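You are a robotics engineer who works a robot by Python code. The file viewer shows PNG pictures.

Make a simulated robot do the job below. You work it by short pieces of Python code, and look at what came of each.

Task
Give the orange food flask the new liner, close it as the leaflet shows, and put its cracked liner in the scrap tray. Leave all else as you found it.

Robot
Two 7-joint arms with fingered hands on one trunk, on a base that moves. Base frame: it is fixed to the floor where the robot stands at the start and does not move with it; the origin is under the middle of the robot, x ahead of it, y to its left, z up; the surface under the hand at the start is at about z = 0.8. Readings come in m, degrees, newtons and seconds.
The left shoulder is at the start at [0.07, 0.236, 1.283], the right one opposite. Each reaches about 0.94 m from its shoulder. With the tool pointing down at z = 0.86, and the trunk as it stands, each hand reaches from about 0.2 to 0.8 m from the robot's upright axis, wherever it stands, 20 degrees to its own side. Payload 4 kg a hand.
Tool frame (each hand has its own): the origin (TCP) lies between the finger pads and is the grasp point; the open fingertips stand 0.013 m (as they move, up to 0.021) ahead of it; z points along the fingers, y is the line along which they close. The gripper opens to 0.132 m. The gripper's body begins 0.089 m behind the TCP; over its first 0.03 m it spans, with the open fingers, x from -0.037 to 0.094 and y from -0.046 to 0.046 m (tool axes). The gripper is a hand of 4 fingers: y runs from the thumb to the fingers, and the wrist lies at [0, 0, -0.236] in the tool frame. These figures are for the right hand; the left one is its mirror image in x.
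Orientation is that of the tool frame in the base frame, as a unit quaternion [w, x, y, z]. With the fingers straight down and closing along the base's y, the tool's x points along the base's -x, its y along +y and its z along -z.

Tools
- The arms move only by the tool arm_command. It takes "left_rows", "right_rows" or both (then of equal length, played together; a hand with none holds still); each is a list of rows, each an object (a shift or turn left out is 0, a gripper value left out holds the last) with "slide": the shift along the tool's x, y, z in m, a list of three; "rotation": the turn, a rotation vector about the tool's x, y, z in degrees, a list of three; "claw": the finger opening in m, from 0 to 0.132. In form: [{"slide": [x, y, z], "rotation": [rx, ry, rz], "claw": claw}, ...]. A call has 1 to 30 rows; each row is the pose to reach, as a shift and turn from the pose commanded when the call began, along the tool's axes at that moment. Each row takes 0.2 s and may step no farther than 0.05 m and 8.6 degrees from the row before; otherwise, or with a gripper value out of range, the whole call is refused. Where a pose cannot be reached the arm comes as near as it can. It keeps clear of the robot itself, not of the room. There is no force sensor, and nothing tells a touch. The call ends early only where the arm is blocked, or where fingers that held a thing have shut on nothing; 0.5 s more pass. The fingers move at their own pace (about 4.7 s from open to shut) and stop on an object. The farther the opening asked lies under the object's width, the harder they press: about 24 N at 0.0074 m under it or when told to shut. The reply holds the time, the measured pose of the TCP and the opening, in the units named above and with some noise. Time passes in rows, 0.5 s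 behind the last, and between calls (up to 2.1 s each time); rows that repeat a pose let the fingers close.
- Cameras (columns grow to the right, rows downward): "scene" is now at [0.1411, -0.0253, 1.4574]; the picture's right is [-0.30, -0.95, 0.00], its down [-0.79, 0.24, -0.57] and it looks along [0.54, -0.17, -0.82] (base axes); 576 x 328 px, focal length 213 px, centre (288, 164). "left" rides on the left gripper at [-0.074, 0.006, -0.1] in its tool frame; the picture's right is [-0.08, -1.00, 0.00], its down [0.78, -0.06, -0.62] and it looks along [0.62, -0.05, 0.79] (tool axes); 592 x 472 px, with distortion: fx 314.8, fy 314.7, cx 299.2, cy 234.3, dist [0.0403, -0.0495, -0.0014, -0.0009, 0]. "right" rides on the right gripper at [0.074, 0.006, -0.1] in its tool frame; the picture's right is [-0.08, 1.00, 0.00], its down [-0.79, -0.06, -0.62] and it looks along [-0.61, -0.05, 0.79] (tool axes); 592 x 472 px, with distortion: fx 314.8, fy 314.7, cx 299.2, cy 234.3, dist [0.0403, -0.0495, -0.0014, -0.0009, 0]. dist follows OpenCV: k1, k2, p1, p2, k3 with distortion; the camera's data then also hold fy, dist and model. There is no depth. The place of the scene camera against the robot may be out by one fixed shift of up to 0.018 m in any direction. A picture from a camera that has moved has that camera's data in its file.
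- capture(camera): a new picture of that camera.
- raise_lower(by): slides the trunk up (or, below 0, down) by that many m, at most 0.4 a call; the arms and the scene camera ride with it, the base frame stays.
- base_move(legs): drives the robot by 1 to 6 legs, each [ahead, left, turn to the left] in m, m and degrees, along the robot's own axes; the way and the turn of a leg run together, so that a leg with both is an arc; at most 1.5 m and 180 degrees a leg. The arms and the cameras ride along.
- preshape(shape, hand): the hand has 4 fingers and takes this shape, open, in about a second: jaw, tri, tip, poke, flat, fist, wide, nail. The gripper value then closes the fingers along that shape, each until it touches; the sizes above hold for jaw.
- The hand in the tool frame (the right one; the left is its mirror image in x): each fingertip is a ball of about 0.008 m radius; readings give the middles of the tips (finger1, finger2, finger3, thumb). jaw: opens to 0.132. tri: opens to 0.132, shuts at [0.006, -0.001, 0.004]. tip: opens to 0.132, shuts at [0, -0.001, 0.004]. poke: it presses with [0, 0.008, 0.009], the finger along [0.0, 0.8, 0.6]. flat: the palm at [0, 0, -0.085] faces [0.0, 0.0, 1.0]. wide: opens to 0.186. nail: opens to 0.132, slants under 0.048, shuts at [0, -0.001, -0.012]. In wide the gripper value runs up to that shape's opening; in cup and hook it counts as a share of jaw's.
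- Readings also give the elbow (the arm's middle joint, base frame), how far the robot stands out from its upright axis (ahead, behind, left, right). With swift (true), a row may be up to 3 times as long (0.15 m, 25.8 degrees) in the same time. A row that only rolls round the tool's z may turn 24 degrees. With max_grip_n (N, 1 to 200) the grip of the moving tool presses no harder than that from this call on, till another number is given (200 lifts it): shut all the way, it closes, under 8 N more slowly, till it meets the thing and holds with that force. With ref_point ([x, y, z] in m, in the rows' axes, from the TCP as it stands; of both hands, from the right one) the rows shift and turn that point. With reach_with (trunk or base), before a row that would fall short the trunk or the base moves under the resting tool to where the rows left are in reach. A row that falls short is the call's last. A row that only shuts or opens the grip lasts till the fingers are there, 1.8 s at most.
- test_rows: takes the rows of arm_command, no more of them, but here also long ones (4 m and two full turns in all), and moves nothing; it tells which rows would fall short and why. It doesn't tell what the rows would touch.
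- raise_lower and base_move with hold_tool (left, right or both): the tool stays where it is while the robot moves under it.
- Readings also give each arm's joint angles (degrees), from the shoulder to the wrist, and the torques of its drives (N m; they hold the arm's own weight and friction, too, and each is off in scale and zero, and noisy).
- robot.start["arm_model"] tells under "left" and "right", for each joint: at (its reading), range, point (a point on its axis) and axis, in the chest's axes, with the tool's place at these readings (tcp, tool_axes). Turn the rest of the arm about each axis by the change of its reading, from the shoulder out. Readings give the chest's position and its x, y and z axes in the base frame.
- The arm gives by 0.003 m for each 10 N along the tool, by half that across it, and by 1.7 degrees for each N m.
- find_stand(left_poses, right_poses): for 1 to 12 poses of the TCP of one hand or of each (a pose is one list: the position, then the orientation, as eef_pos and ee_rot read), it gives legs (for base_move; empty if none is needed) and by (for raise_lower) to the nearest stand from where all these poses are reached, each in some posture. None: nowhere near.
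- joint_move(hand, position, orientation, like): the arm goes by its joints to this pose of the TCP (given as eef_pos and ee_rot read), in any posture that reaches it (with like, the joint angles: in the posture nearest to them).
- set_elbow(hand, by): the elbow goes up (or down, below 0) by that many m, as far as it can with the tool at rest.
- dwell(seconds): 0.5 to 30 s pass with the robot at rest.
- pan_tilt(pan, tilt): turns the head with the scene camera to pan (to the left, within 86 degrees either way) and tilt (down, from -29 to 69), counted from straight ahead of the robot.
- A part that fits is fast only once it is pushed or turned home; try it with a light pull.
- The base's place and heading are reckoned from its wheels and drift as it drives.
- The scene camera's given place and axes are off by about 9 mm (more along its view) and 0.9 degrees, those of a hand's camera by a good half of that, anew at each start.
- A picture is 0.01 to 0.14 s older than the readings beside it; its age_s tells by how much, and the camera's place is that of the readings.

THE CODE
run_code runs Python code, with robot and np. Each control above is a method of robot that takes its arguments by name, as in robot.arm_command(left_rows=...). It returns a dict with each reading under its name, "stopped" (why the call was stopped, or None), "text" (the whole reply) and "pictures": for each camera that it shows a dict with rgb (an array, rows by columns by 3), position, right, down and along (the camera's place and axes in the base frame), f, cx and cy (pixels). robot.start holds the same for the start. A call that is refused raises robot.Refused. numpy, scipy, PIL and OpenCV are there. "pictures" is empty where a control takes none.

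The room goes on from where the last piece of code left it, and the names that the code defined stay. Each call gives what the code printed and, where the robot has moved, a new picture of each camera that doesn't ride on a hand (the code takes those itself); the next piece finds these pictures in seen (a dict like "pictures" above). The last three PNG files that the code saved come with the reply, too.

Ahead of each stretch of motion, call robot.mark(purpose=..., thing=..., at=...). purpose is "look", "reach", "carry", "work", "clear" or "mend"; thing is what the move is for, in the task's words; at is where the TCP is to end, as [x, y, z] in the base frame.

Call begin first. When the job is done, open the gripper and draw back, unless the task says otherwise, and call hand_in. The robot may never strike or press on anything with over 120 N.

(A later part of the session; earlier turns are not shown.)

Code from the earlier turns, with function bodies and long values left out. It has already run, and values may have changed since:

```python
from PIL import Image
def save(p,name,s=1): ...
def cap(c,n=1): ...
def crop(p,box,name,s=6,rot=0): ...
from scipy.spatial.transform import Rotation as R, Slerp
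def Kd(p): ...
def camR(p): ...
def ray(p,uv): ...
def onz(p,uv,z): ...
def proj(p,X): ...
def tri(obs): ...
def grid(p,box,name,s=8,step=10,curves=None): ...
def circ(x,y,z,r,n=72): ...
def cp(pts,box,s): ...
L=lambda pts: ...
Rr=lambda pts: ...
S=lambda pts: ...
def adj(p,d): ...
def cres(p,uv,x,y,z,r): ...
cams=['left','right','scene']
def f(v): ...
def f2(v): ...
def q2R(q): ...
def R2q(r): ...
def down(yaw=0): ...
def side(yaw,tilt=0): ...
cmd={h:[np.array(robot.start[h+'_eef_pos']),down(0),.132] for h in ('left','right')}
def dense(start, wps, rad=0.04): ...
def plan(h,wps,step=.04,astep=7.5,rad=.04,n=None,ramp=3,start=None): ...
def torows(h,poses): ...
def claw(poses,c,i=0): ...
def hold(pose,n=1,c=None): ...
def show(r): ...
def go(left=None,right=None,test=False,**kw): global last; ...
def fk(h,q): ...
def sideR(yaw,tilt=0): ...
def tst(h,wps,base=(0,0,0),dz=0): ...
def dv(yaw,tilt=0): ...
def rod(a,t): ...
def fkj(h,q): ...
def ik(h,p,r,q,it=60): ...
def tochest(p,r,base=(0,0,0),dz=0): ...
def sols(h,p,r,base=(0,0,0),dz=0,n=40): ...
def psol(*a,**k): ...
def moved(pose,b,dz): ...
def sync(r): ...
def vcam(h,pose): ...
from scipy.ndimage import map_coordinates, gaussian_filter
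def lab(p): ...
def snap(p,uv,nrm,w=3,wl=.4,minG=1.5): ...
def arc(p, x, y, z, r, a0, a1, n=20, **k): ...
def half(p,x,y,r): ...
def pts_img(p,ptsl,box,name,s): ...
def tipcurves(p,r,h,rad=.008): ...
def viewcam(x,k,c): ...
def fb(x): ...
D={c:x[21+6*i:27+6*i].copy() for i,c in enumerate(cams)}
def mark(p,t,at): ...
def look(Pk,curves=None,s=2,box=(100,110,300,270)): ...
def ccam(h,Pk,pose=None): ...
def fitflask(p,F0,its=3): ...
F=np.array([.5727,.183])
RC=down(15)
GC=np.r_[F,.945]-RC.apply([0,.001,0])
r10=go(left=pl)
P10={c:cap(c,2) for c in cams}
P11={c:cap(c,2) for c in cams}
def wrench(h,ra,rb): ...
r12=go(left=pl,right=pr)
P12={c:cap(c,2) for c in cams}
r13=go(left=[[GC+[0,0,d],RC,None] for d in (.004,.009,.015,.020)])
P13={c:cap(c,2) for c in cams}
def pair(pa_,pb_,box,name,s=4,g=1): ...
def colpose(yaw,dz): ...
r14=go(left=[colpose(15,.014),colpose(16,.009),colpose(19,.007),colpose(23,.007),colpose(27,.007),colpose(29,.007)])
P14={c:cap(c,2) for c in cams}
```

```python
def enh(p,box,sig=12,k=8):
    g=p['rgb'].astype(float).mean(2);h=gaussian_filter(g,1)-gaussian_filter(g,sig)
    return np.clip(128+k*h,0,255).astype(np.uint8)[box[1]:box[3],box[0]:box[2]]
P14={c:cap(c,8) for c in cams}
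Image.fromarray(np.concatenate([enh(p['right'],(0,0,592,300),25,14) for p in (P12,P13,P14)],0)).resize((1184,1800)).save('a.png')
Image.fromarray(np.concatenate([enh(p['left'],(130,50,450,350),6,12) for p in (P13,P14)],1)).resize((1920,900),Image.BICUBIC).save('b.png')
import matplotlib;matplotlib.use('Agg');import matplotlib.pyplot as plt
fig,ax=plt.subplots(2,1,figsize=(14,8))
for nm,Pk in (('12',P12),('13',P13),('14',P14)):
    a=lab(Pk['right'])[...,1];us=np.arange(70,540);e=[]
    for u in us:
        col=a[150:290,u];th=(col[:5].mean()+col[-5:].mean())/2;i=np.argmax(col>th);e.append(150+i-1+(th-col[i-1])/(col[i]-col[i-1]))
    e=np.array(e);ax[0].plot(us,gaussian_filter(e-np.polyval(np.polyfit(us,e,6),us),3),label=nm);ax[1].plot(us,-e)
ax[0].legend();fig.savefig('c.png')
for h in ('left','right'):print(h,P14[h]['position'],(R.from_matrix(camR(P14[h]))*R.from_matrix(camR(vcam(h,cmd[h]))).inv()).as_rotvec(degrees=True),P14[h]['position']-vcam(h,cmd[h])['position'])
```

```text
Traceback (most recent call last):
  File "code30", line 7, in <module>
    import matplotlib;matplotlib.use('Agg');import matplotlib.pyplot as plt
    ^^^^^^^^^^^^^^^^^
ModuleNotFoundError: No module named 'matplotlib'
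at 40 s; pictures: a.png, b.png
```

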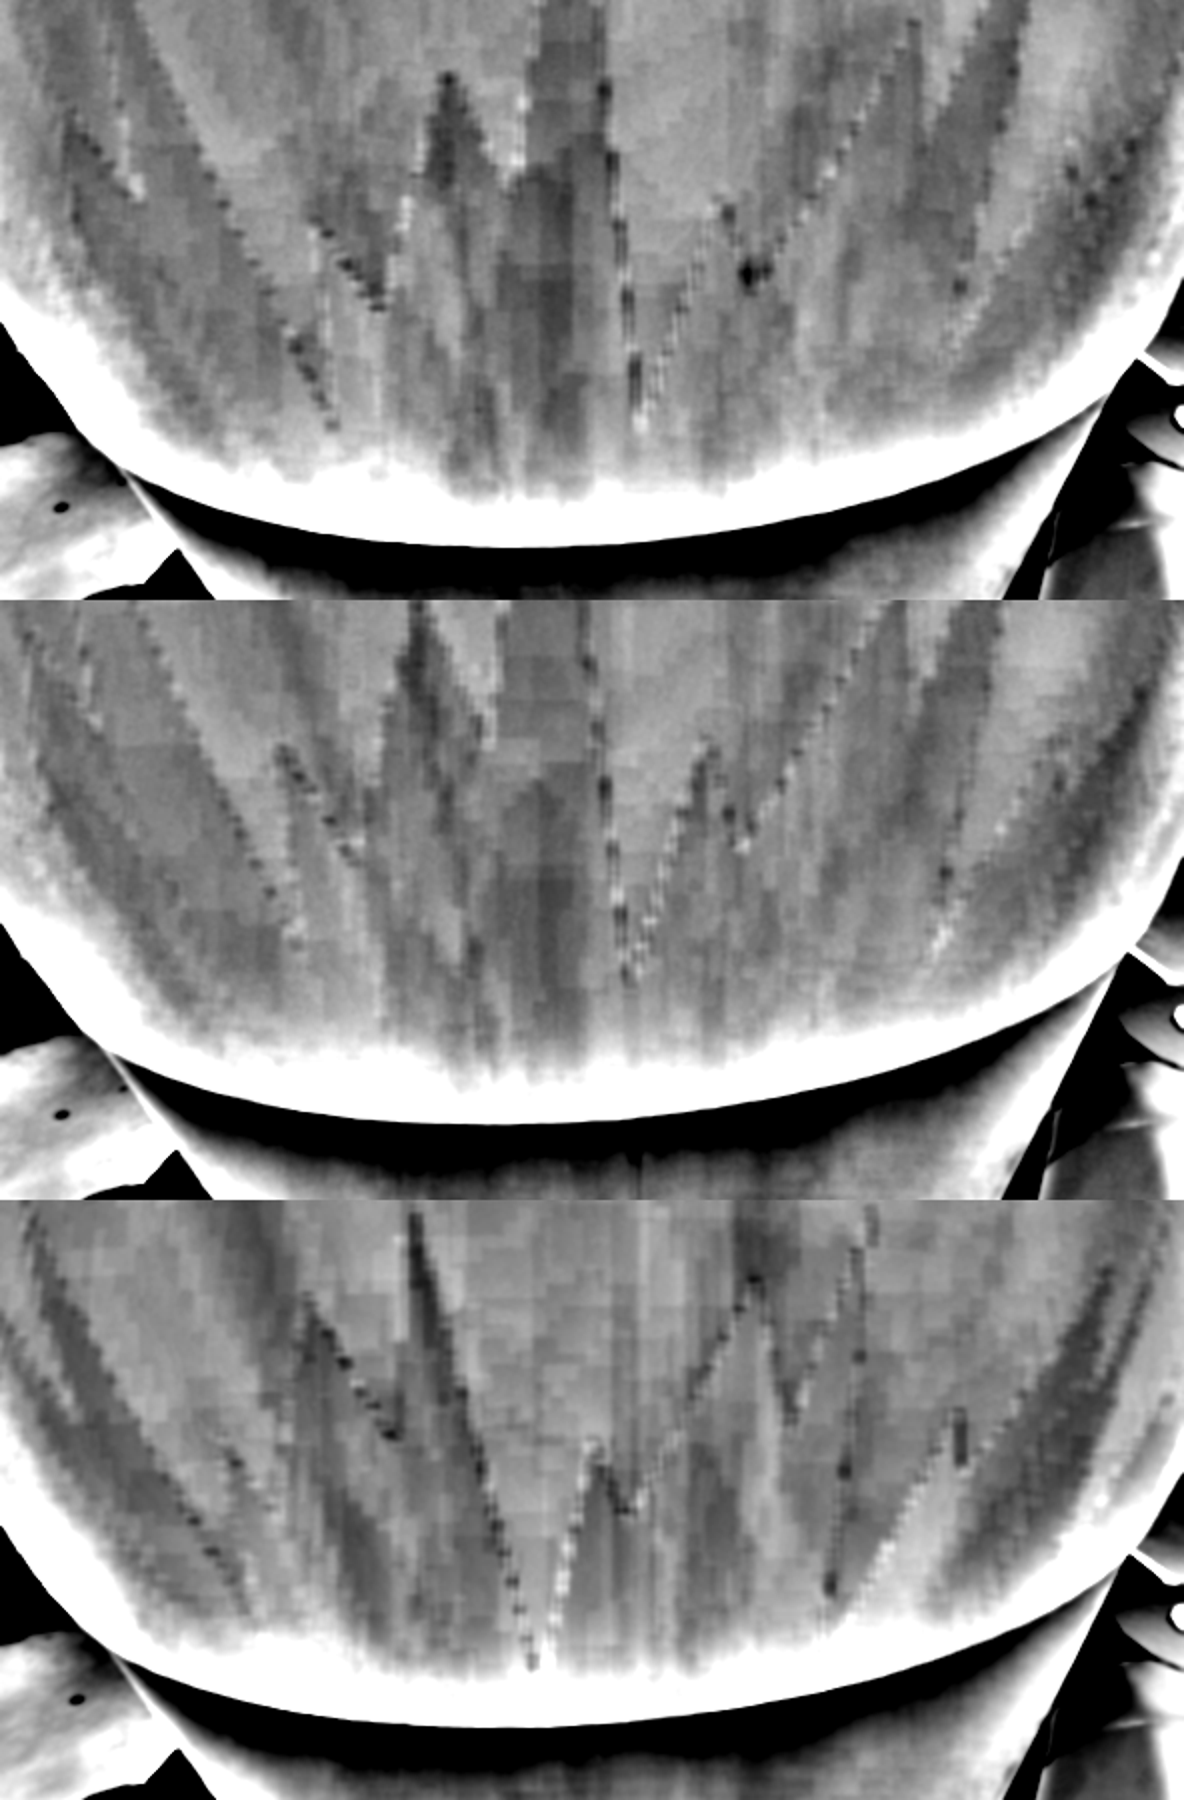

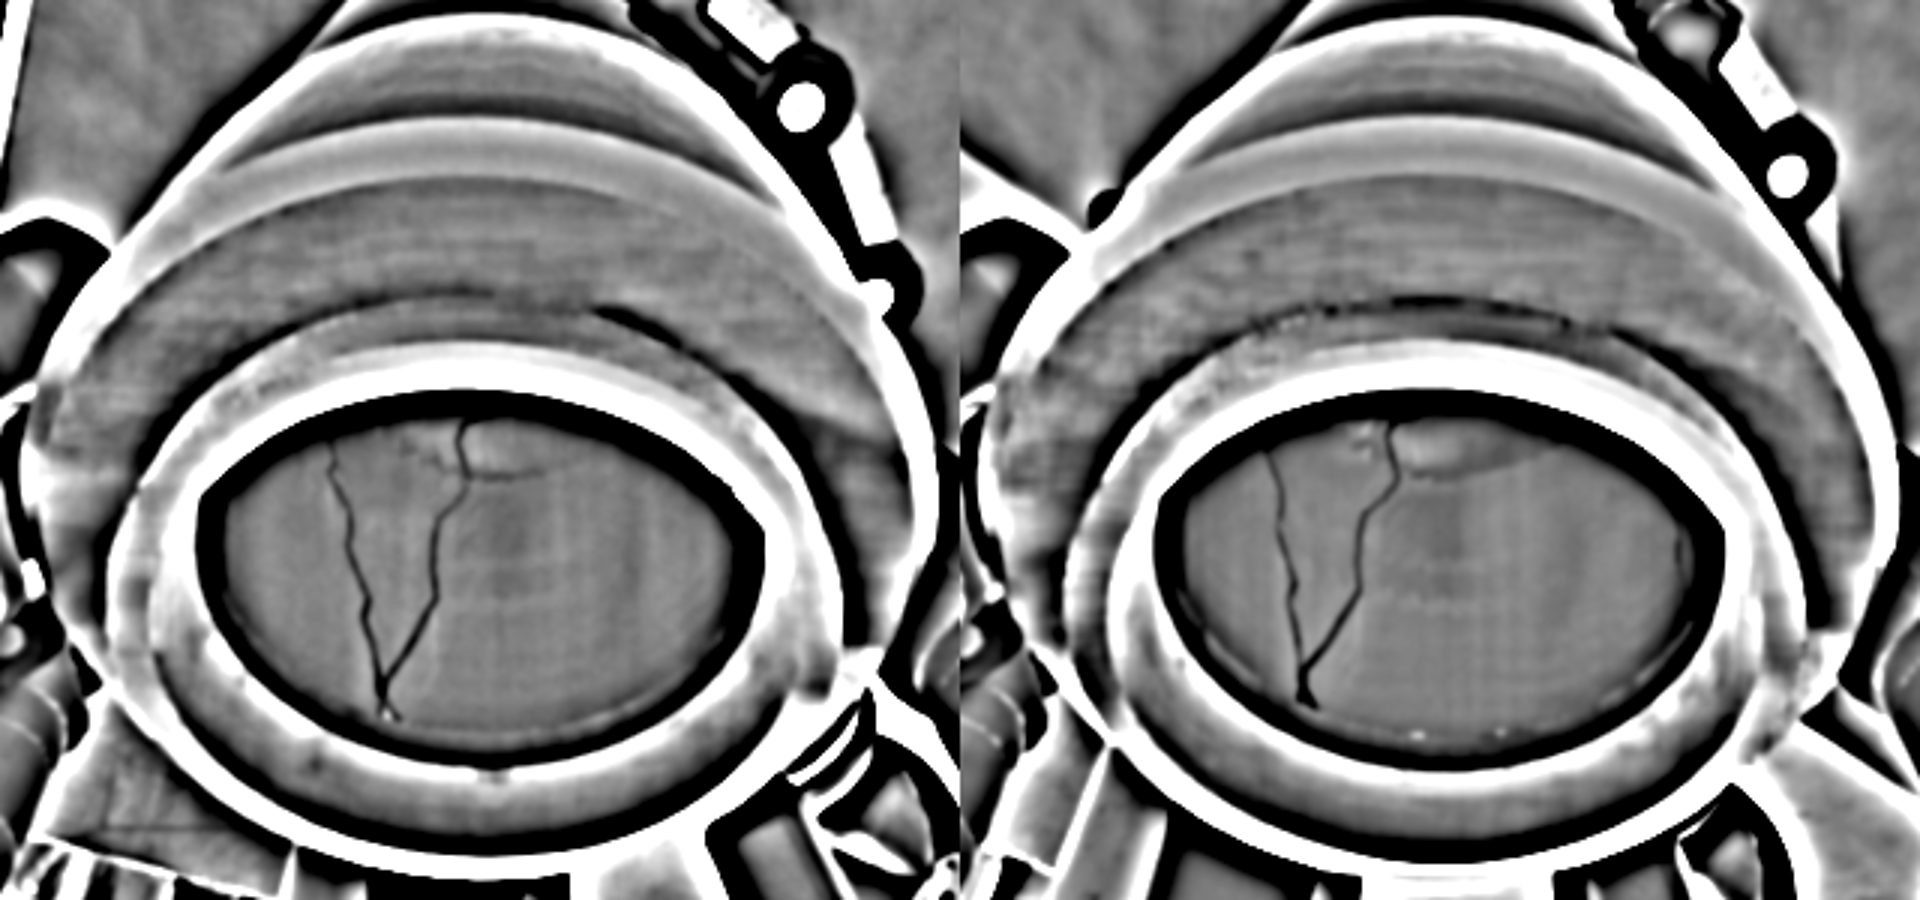

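```python
r15=go(left=[colpose(y,.007) for y in (32,37,43,49,54,57)]);P15={c:cap(c,4) for c in cams}
print(wrench('left',[r10,r12],r15));print(wrench('right',[r12],r15))
def defl(Pk):
    for h in ('left','right'):print(h,'cam defl',(R.from_matrix(camR(Pk[h]))*R.from_matrix(camR(vcam(h,cmd[h]))).inv()).as_rotvec(degrees=True).round(2),((Pk[h]['position']-vcam(h,cmd[h])['position'])*1e3).round(1))
defl(P15)
look(P15)
Image.fromarray(np.concatenate([enh(p['right'],(0,0,592,300),25,14) for p in (P14,P15)],0)).resize((1184,1200)).save('c.png')
```

```text
6 rows; 
t 41.8 stopped None chest [0.0799, 0.0352, 1.3629]
left [0.5751, 0.1816, 0.9482] err mm [ 1.6 -0.9 -3.8] deg [-0.1 -0.2 -0.2] open 0.0948
   q [91.3, 30.9, -110.1, 101.7, -70.5, -3.2, -53.1] tq [23.6, -0.62, 10.69, 0.77, -0.38, 0.46, 0.31]
   tips [[-0.0231, 0.0538, 0.0048], [-0.0002, 0.0577, 0.0059], [0.0232, 0.0547, 0.0054], [0.0004, -0.0574, 0.0043]]
right [0.5864, 0.1989, 0.8642] err mm [-0.4 -0.9  3. ] deg [-0.1 -0.3  0.1] open 0.0864
   q [32.3, 11.9, -102.9, 66.5, 44.6, 4.8, 139.1] tq [9.67, -1.76, 3.97, 2.73, 0.91, -0.48, 0.19]
   tips [[0.0231, 0.0499, 0.0051], [0.0, 0.0497, 0.0053], [-0.0232, 0.05, 0.0053], [0.0003, -0.0534, 0.0025]]
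(array([-2. , -0.8, 10.7]), array([ 0.43,  0.  ,  0.3 ,  0.  ,  0.  , -0.  ,  0.  ]), array([3.02, 0.35, 3.53, 0.72, 0.03, 0.52, 0.2 ]))
(array([ 2.3,  2.9, -6.9]), array([ 0.44, -0.34,  0.3 ,  0.32,  0.24,  0.15, -0.  ]), array([-1.38,  1.24, -1.73, -1.54, -1.65, -1.13,  0.21]))
left cam defl [-0.07 -0.23 -0.41] [ 1.1 -0.5 -3.2]
right cam defl [-0.23 -0.2  -0.12] [-0.1  0.9  2.7]
at 42 s; pictures: scene, a.png, b.png, c.png
```

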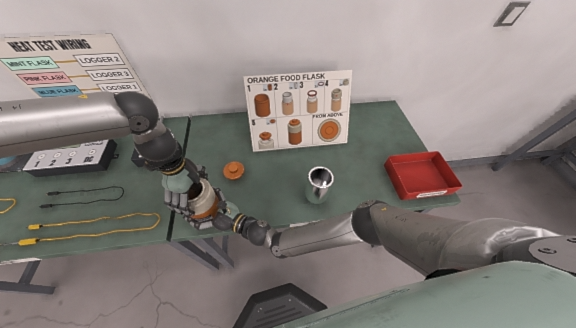

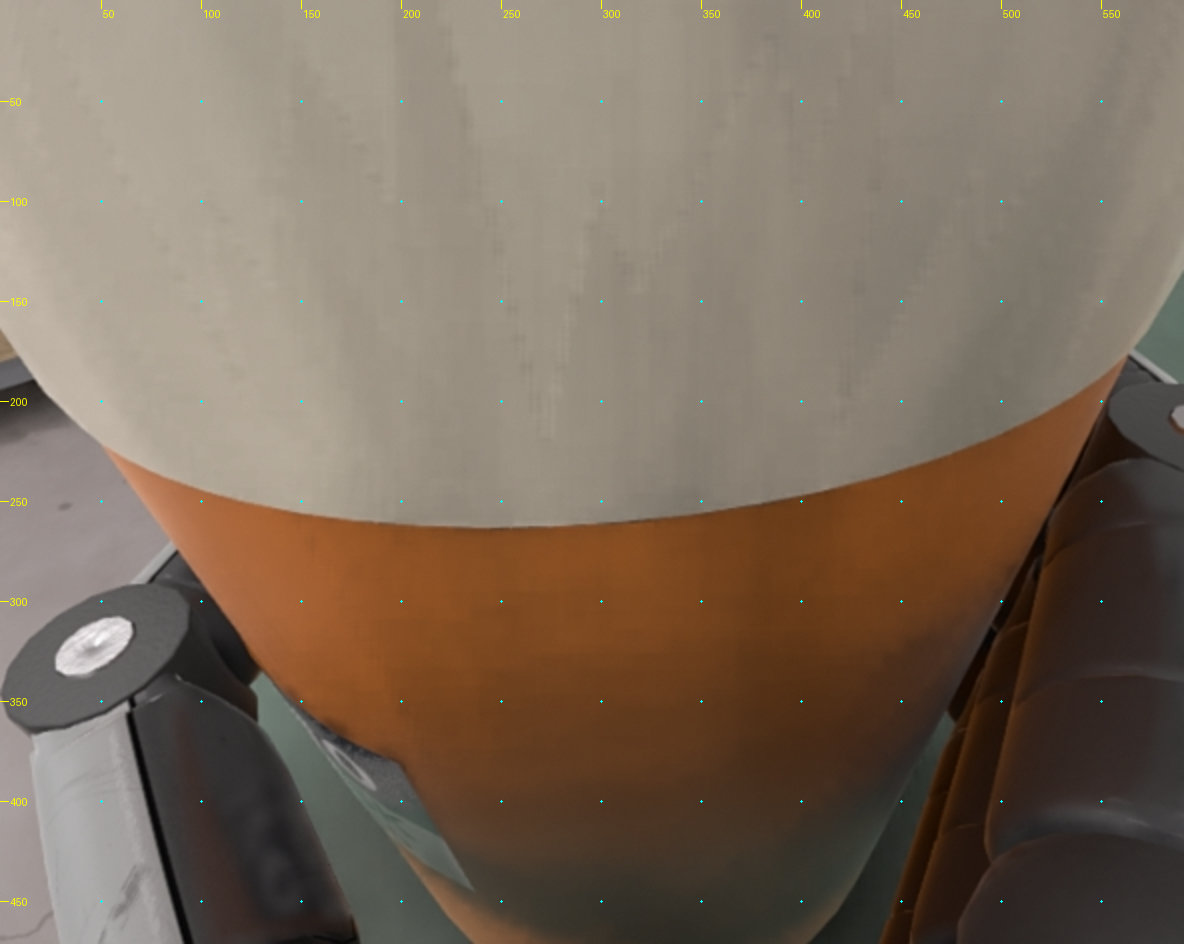

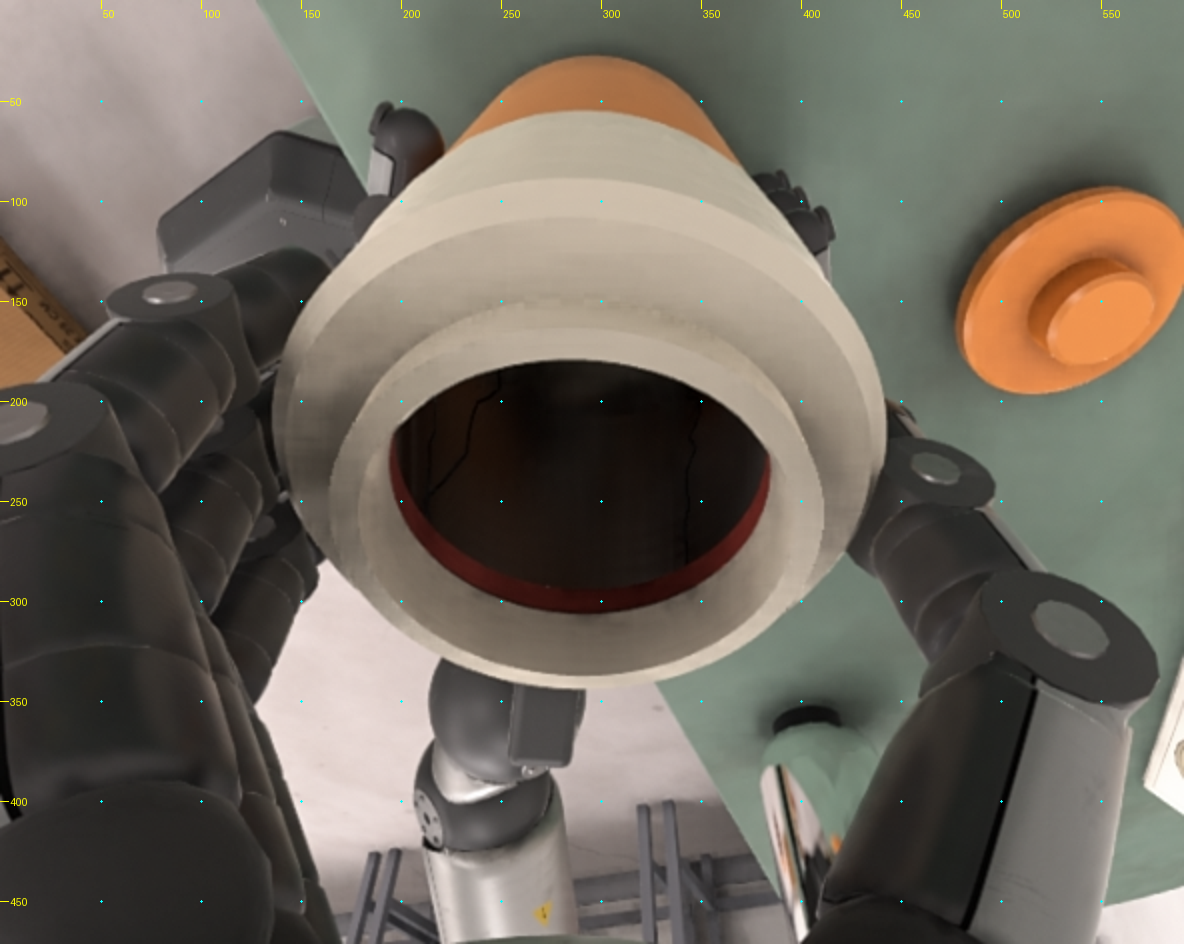

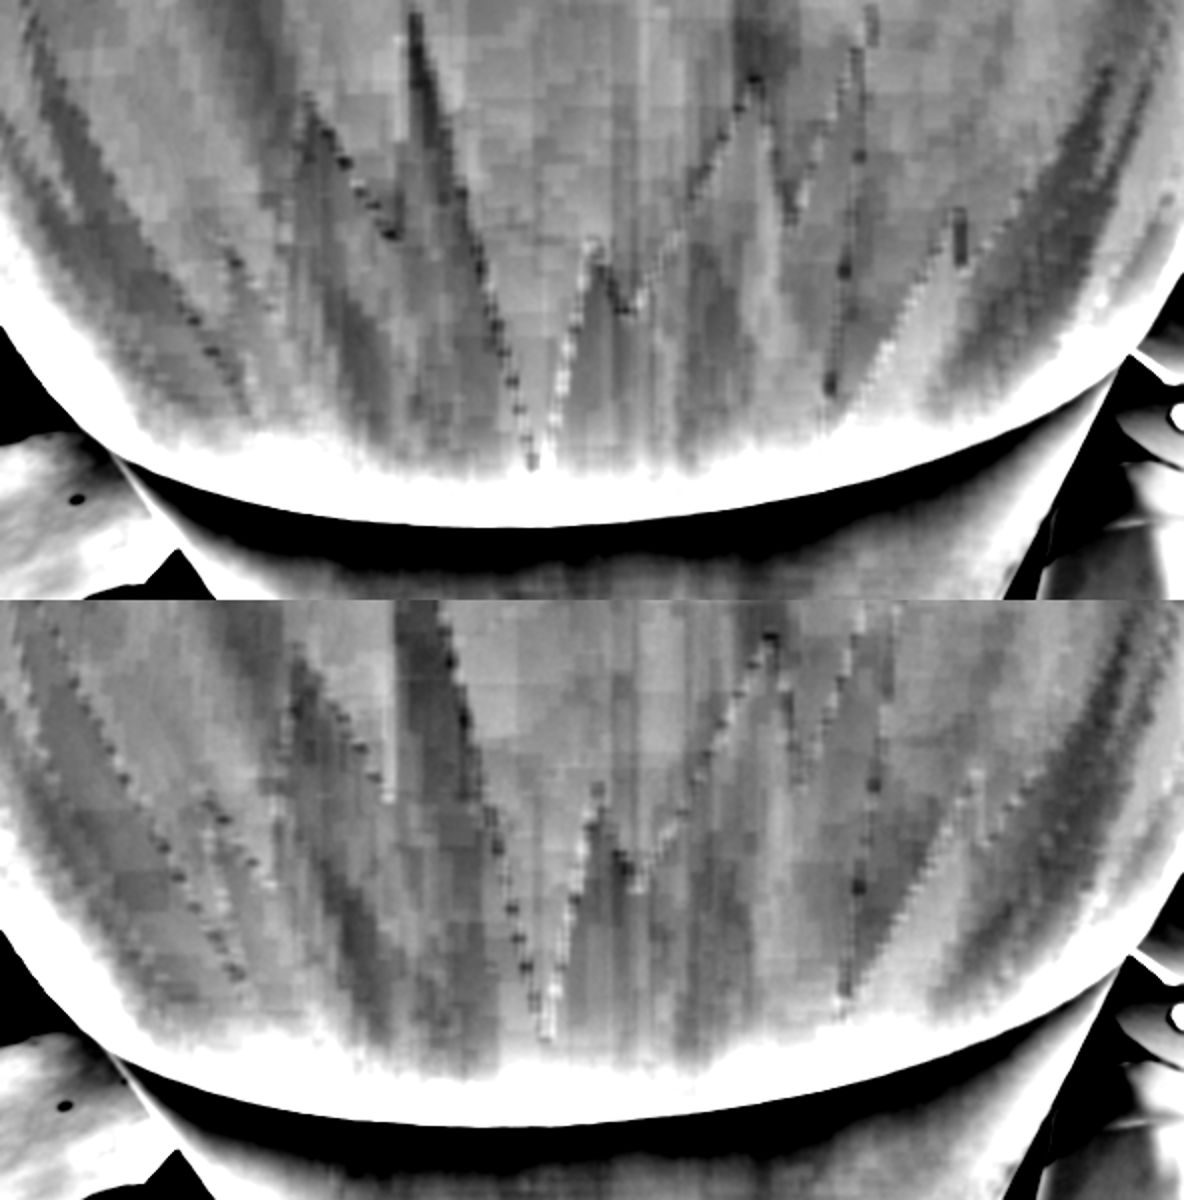

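```python
r16=go(left=[colpose(y,.007) for y in (61,68,76,84,89,92)]);P16={c:cap(c,4) for c in cams}
print(wrench('left',[r10,r12],r16));print(wrench('right',[r12],r16))
defl(P16)
look(P16)
```

```text
6 rows; 
t 43.4 stopped None chest [0.0801, 0.0345, 1.3636]
left [0.5749, 0.1815, 0.9485] err mm [ 1.2 -1.5 -3.5] deg [-0.1 -0.1 -0.1] open 0.0948
   q [90.6, 31.1, -109.2, 101.5, -71.2, -3.4, -18.3] tq [23.18, -1.74, 10.56, 1.22, 0.06, 0.64, 0.22]
   tips [[-0.0231, 0.0538, 0.0048], [-0.0002, 0.0577, 0.0059], [0.0232, 0.0547, 0.0054], [0.0004, -0.0574, 0.0043]]
right [0.5868, 0.1984, 0.864] err mm [-0.  -1.4  2.8] deg [-0.  -0.2 -0.1] open 0.0864
   q [32.3, 11.8, -102.9, 66.4, 44.6, 4.9, 139.2] tq [9.53, -2.07, 4.55, 2.39, 0.67, -0.23, 0.15]
   tips [[0.0231, 0.0499, 0.0051], [0.0, 0.0497, 0.0053], [-0.0231, 0.0499, 0.004], [0.0003, -0.0534, 0.0025]]
(array([-2.3, -2.4,  9.2]), array([ 0.43,  0.  ,  0.3 ,  0.01,  0.  , -0.  ,  0.  ]), array([ 2.6 , -0.77,  3.4 ,  1.16,  0.47,  0.7 ,  0.1 ]))
(array([ 2.7,  4. , -7.2]), array([ 0.44, -0.34,  0.3 ,  0.32,  0.24,  0.15, -0.  ]), array([-1.52,  0.93, -1.15, -1.88, -1.89, -0.88,  0.17]))
left cam defl [-0.14 -0.02 -0.16] [ 0.1 -1.3 -2.2]
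right cam defl [-0.11 -0.26 -0.07] [-1.5 -0.9  1.8]
at 43 s; pictures: scene, a.png, b.png, c.png
```

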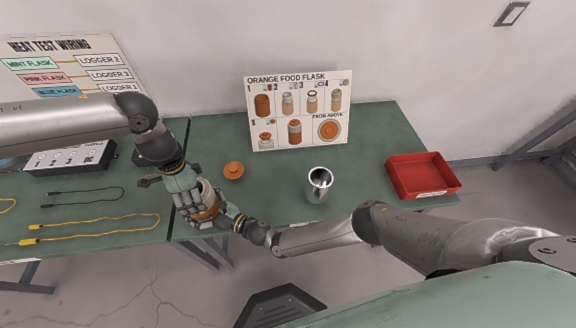

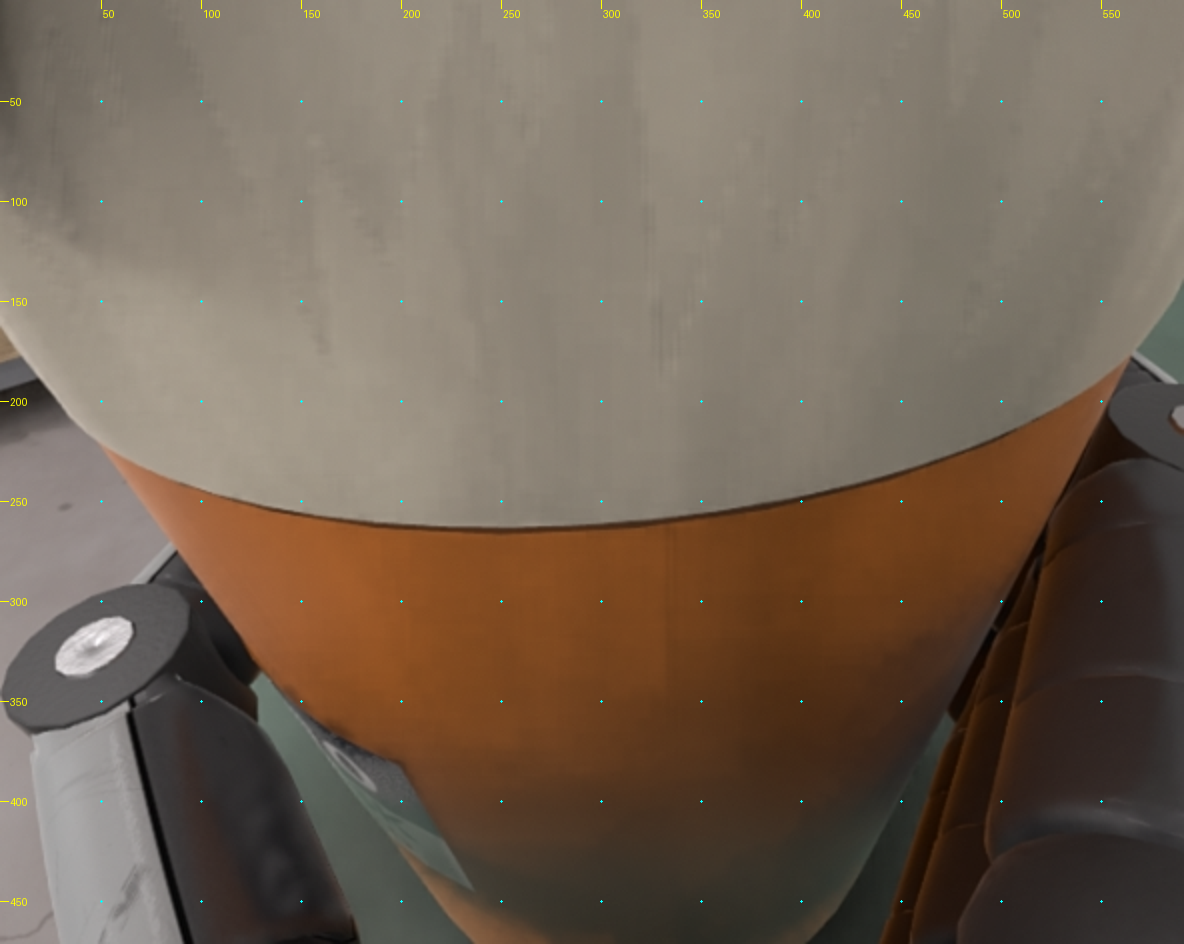

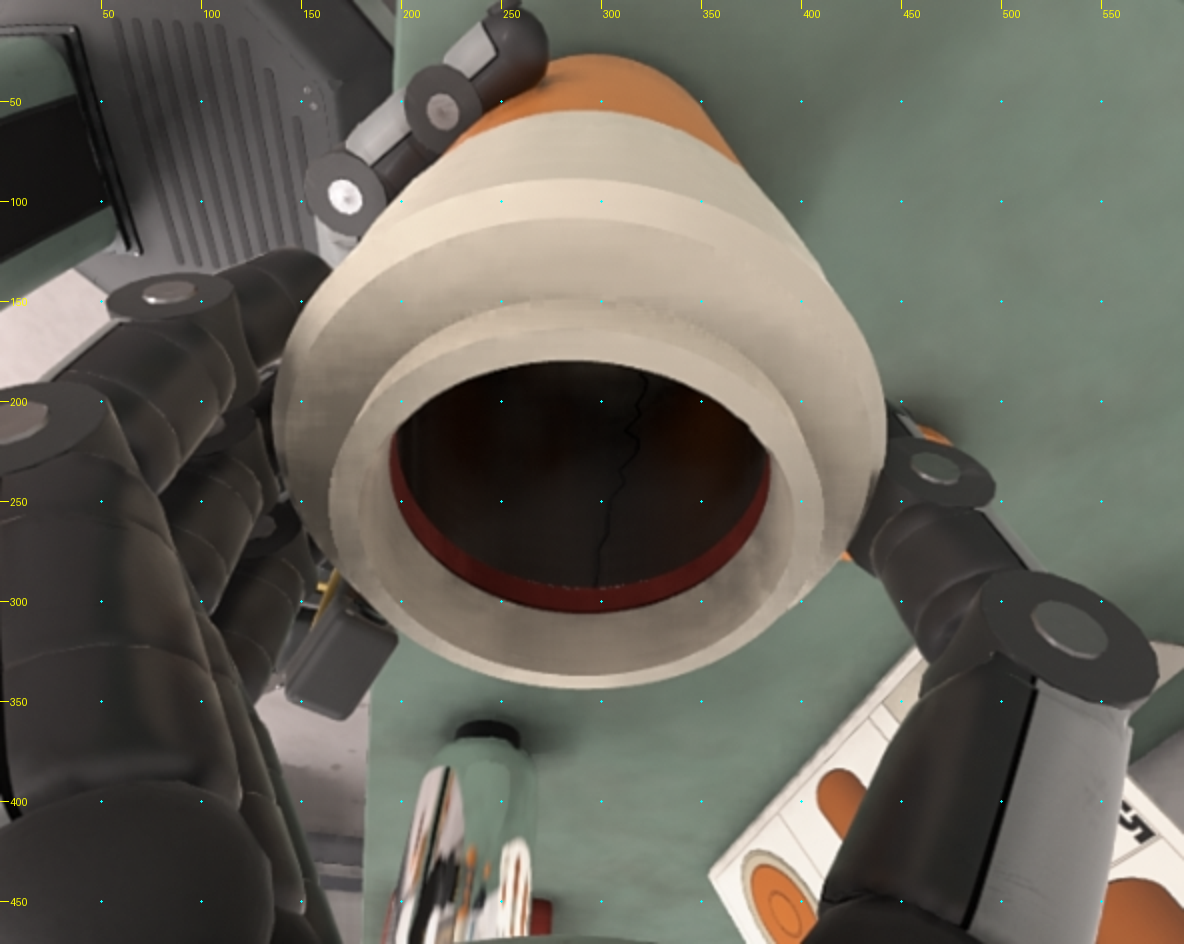

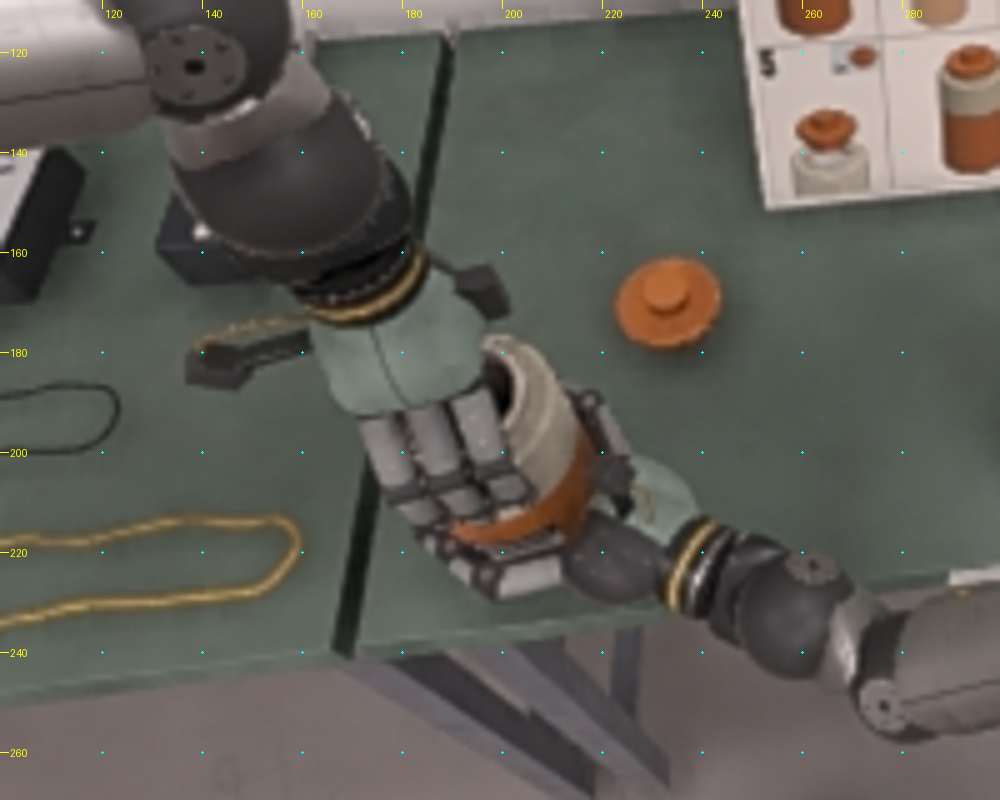

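```python
def az(X): d=X[:,:2]-F;return np.c_[np.degrees(np.arctan2(d[:,1],d[:,0]))%360,np.linalg.norm(d,axis=1)].round(3)
print(az(onz(adj(P12['left'],D['left']),np.array([(730,662),(790,640),(830,728),(770,752)])/2,.952)))
print(az(onz(adj(P16['left'],D['left']),np.array([(285,690),(345,720),(398,635)])/2,.952)))
print(az(onz(adj(P15['left'],D['left']),np.array([(510,762),(572,765)])/2,.952)))
print(tri([(adj(P12['left'],D['left']),(385,376)),(adj(P15['left'],D['left']),(255,381)),(adj(P16['left'],D['left']),(142.5,345))]))
pair(P14['right'],P16['right'],(200,240,300,290),'a.png',8)
```

```text
[[228.795   0.073]
 [241.285   0.074]
 [235.247   0.115]
 [225.905   0.119]]
[[232.103   0.119]
 [241.307   0.123]
 [238.368   0.077]]
[[230.116   0.121]
 [239.118   0.121]]
(array([0.50908338, 0.110347  , 0.9645518 ]), [array([1.2, 0.8]), array([-1.8, -0.3]), array([ 1.6, -0.4])])
at 43 s; pictures: a.png
```

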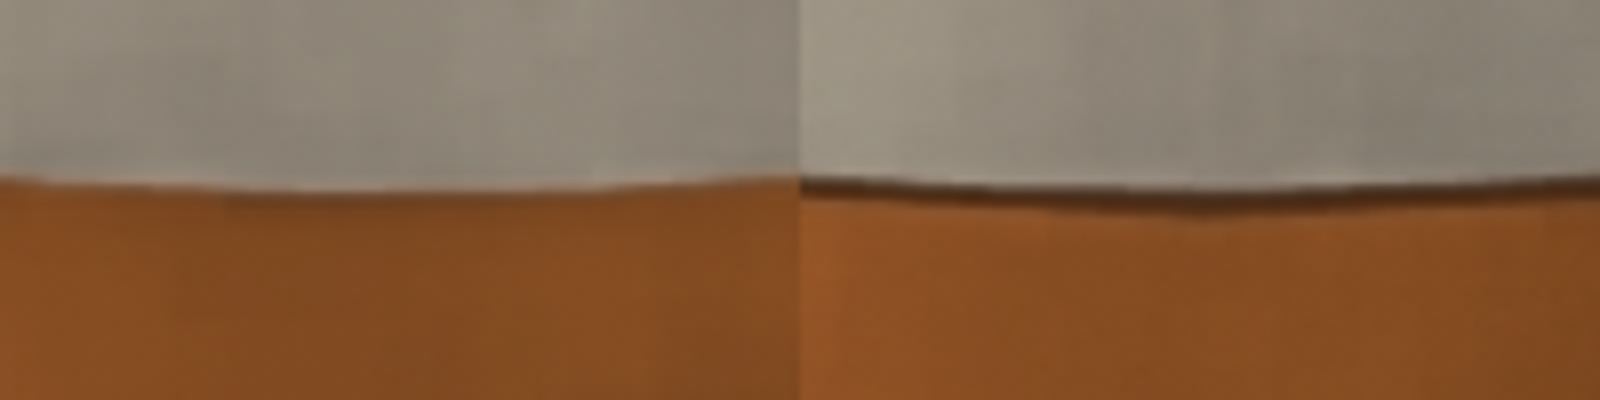

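```python
def ease(a,b,step,ramp=1):
    m=1
    pf=lambda n:np.minimum(1,np.minimum(np.arange(1,n+1),n-np.arange(n))/(ramp+1))
    while pf(m).sum()*step<abs(b-a):m+=1
    return a+(b-a)*np.cumsum(pf(m))/pf(m).sum()
def regrip(y0,y1,dz_rest,dz_new):
    p=colpose(y0,dz_rest);rows=[p]+hold(p,1,.122)
    rows+=[[p[0],down(y),None] for y in ease(y0,y1-np.sign(y1-y0)*6,22)]
    q=colpose(y1,dz_new);rows+=[q]+hold(q,1)+hold(q,2,0.)
    return rows
def turn(y0,y1,dz0,dz1,step=8.4):
    ys=ease(y0,y1,step);return [colpose(y,dz0+(dz1-dz0)*min(1,(i+1)/3)) for i,y in enumerate(ys)]
rows=regrip(92,-3,.0015,.0005)+turn(-3,97,.0005,.0055)
r17=go(left=rows);P17={c:cap(c,3) for c in cams}
print(wrench('left',[r10,r12],r17));print(wrench('right',[r12],r17))
defl(P17)
look(P17)
```

```text
25 rows; 
t 51.7 stopped None chest [0.0799, 0.0356, 1.3655]
left [0.5727, 0.1832, 0.9469] err mm [-1.   0.1 -3.6] deg [-0.2  0.2 -0.2] open 0.0944
   q [88.9, 31.4, -107.3, 100.8, -72.5, -4.2, -14.3] tq [23.54, -1.35, 10.83, 0.85, 0.01, 0.17, 0.31]
   tips [[-0.0239, 0.0533, 0.0049], [-0.0001, 0.0591, 0.0068], [0.0232, 0.0527, 0.0048], [0.0004, -0.0574, 0.0043]]
right [0.5875, 0.1998, 0.8635] err mm [ 0.7 -0.   2.3] deg [-0.2 -0.3  0. ] open 0.0865
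   q [32.1, 11.5, -102.8, 65.5, 44.6, 5.4, 139.4] tq [9.82, -3.66, 4.33, 2.89, 1.01, 0.15, 0.12]
   tips [[0.0231, 0.0499, 0.0051], [0.0, 0.0497, 0.0053], [-0.0231, 0.0499, 0.004], [0.0003, -0.0534, 0.0025]]
(array([-0.6, -1.8,  9.2]), array([ 0.43, -0.  ,  0.3 ,  0.01,  0.  , -0.  ,  0.  ]), array([ 2.96, -0.38,  3.67,  0.8 ,  0.42,  0.22,  0.2 ]))
(array([ 2. ,  4.2, -5.6]), array([ 0.44, -0.34,  0.3 ,  0.32,  0.24,  0.15, -0.  ]), array([-1.23, -0.66, -1.37, -1.38, -1.55, -0.5 ,  0.14]))
left cam defl [-0.18  0.09 -0.17] [ 1.8 -1.4 -3.2]
right cam defl [-0.24 -0.26 -0.15] [-0.3 -0.2  0.7]
at 52 s; pictures: scene, a.png, b.png, c.png
```

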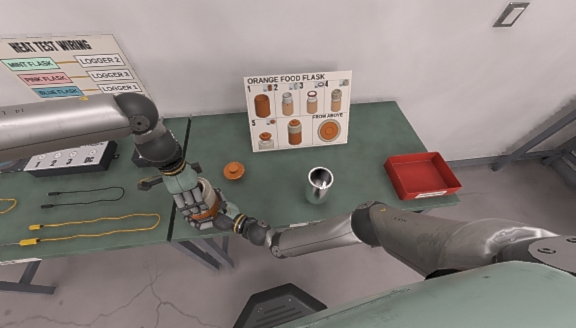

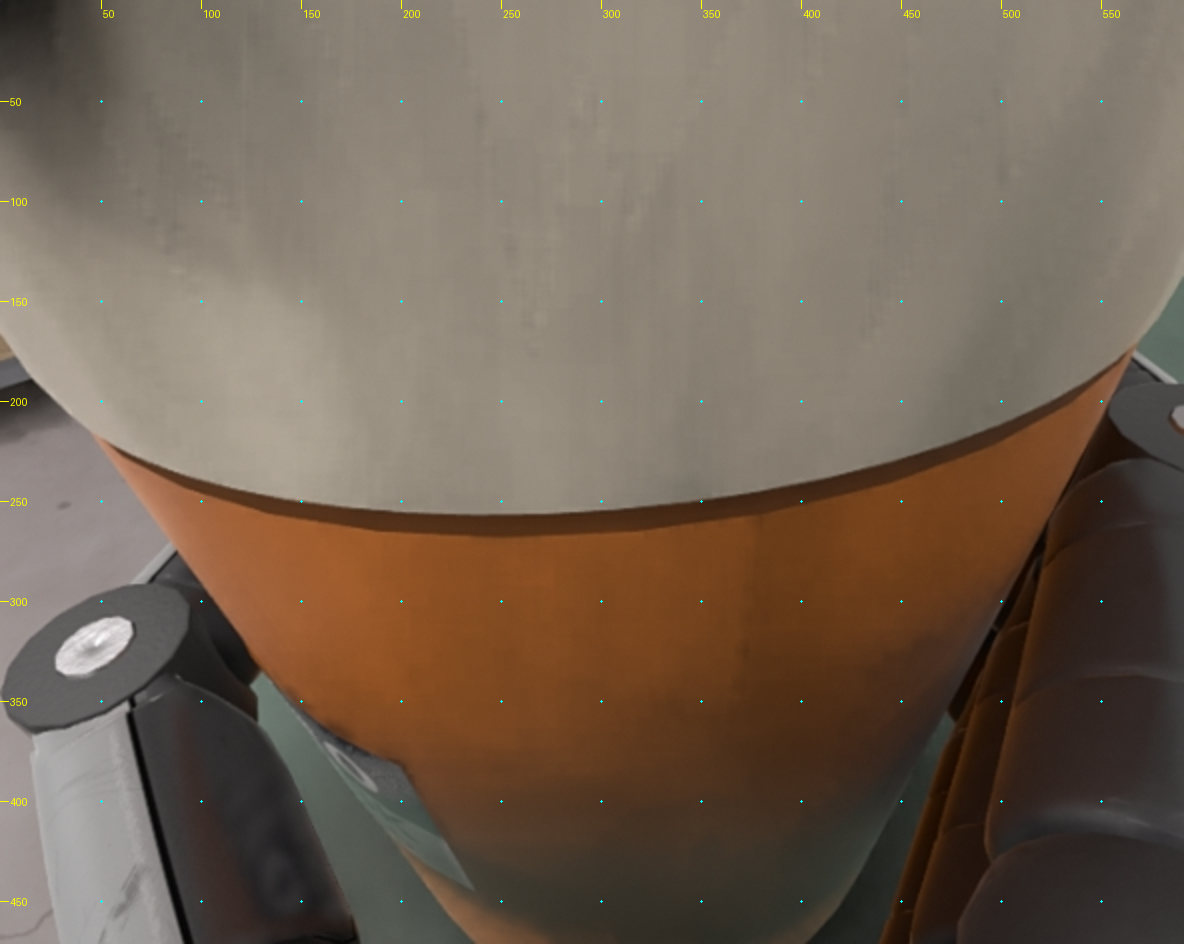

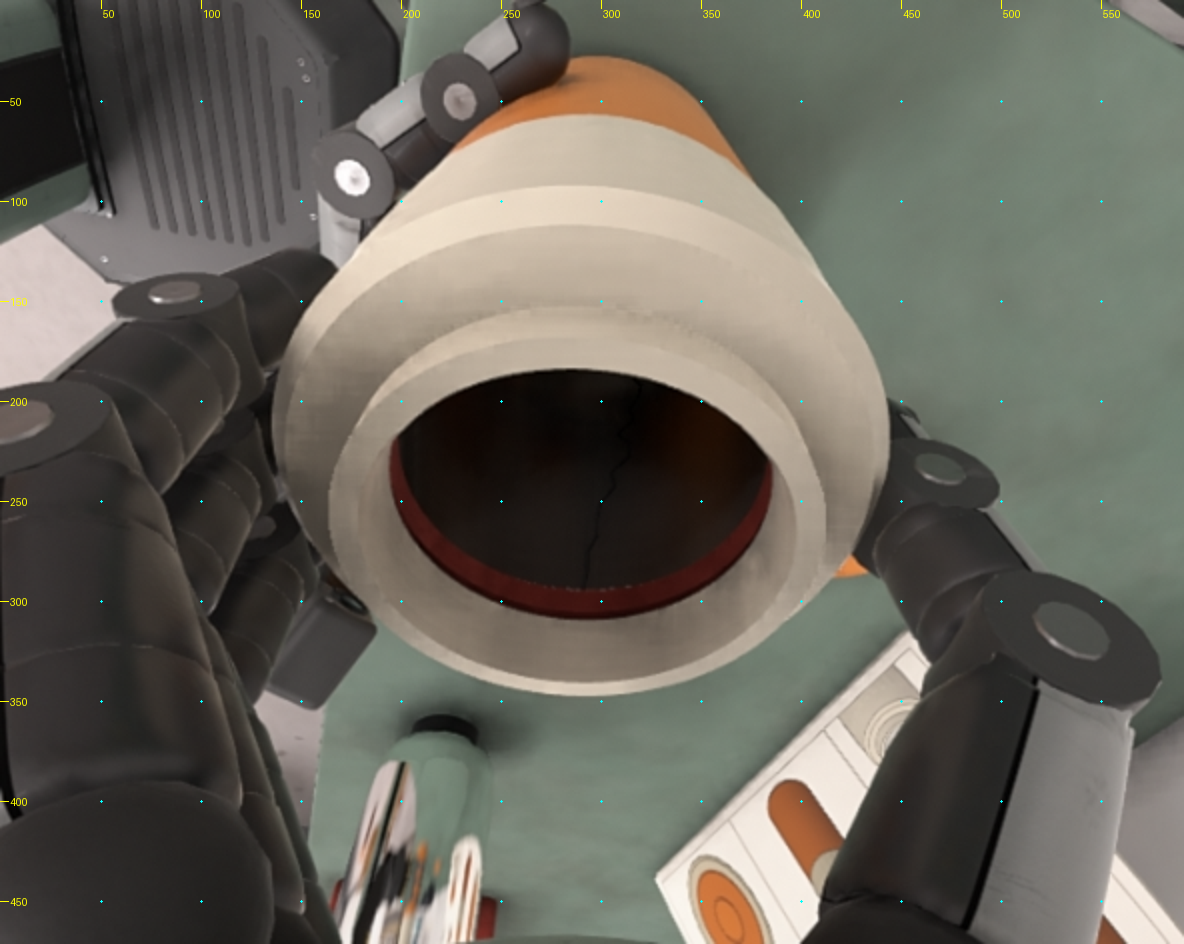

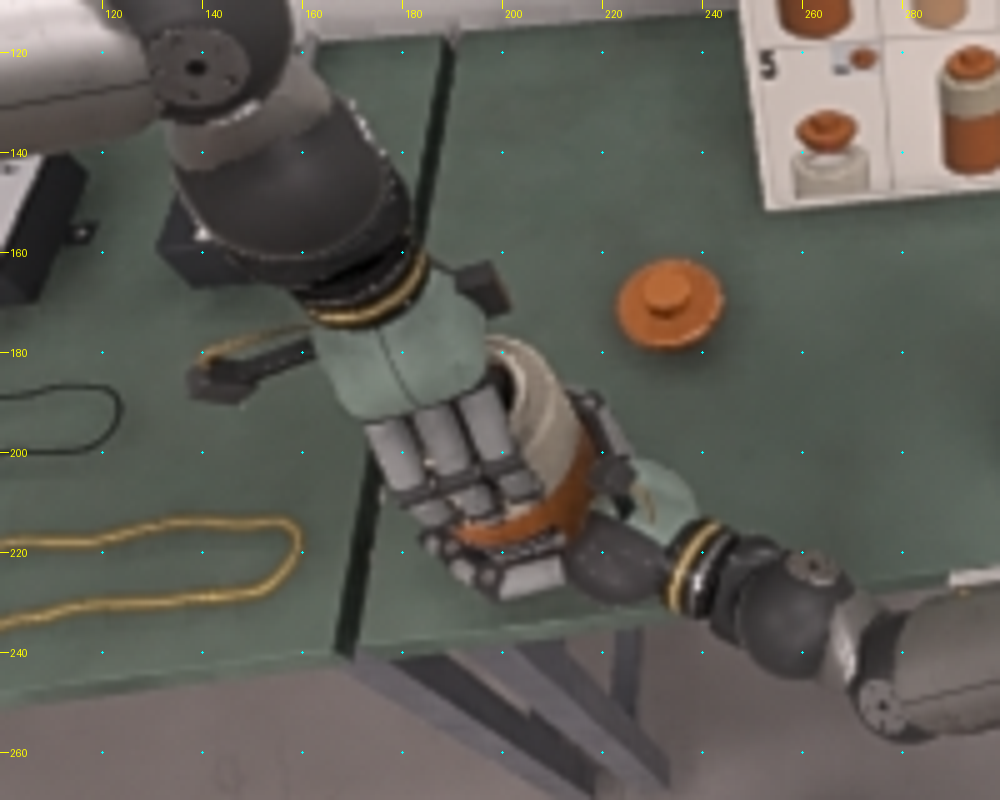

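```python
rows=regrip(97,-3,.001,.001)+turn(-3,97,.001,.0065)
r18=go(left=rows);P18={c:cap(c,3) for c in cams}
print(wrench('left',[r10,r12],r18));print(wrench('right',[r12],r18))
defl(P18)
look(P18)
```

```text
25 rows; 
t 60.0 stopped None chest [0.0794, 0.0342, 1.3624]
left [0.5748, 0.1818, 0.9474] err mm [ 1.1 -1.3 -4.1] deg [-0.3 -0.  -0.2] open 0.0931
   q [90.1, 31.3, -108.3, 101.4, -71.8, -3.6, -13.8] tq [24.52, -0.38, 10.84, 0.68, -0.04, -0.19, 0.15]
   tips [[-0.0239, 0.0533, 0.0049], [0.0005, 0.0578, 0.0051], [0.0232, 0.0527, 0.0048], [0.0004, -0.0574, 0.0043]]
right [0.5873, 0.2002, 0.8638] err mm [0.5 0.4 2.6] deg [-0.2 -0.3 -0.1] open 0.0865
   q [32.4, 11.8, -102.9, 66.3, 44.5, 4.9, 139.2] tq [9.12, -2.83, 3.77, 3.19, 1.05, 0.12, 0.24]
   tips [[0.0231, 0.0499, 0.0051], [0.0, 0.0497, 0.0053], [-0.0231, 0.0499, 0.004], [0.0003, -0.0534, 0.0025]]
(array([ 0.4, -1. , 10. ]), array([ 0.43,  0.  ,  0.3 ,  0.01,  0.  , -0.  ,  0.  ]), array([ 3.94,  0.59,  3.68,  0.62,  0.37, -0.14,  0.03]))
(array([ 0.2,  2.4, -5.2]), array([ 0.44, -0.34,  0.3 ,  0.32,  0.24,  0.15, -0.  ]), array([-1.93,  0.17, -1.93, -1.08, -1.51, -0.53,  0.26]))
left cam defl [-0.18  0.06 -0.3 ] [ 0.1 -0.6 -1.4]
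right cam defl [-0.22 -0.17 -0.05] [0.7 0.4 2.2]
at 60 s; pictures: scene, a.png, b.png, c.png
```

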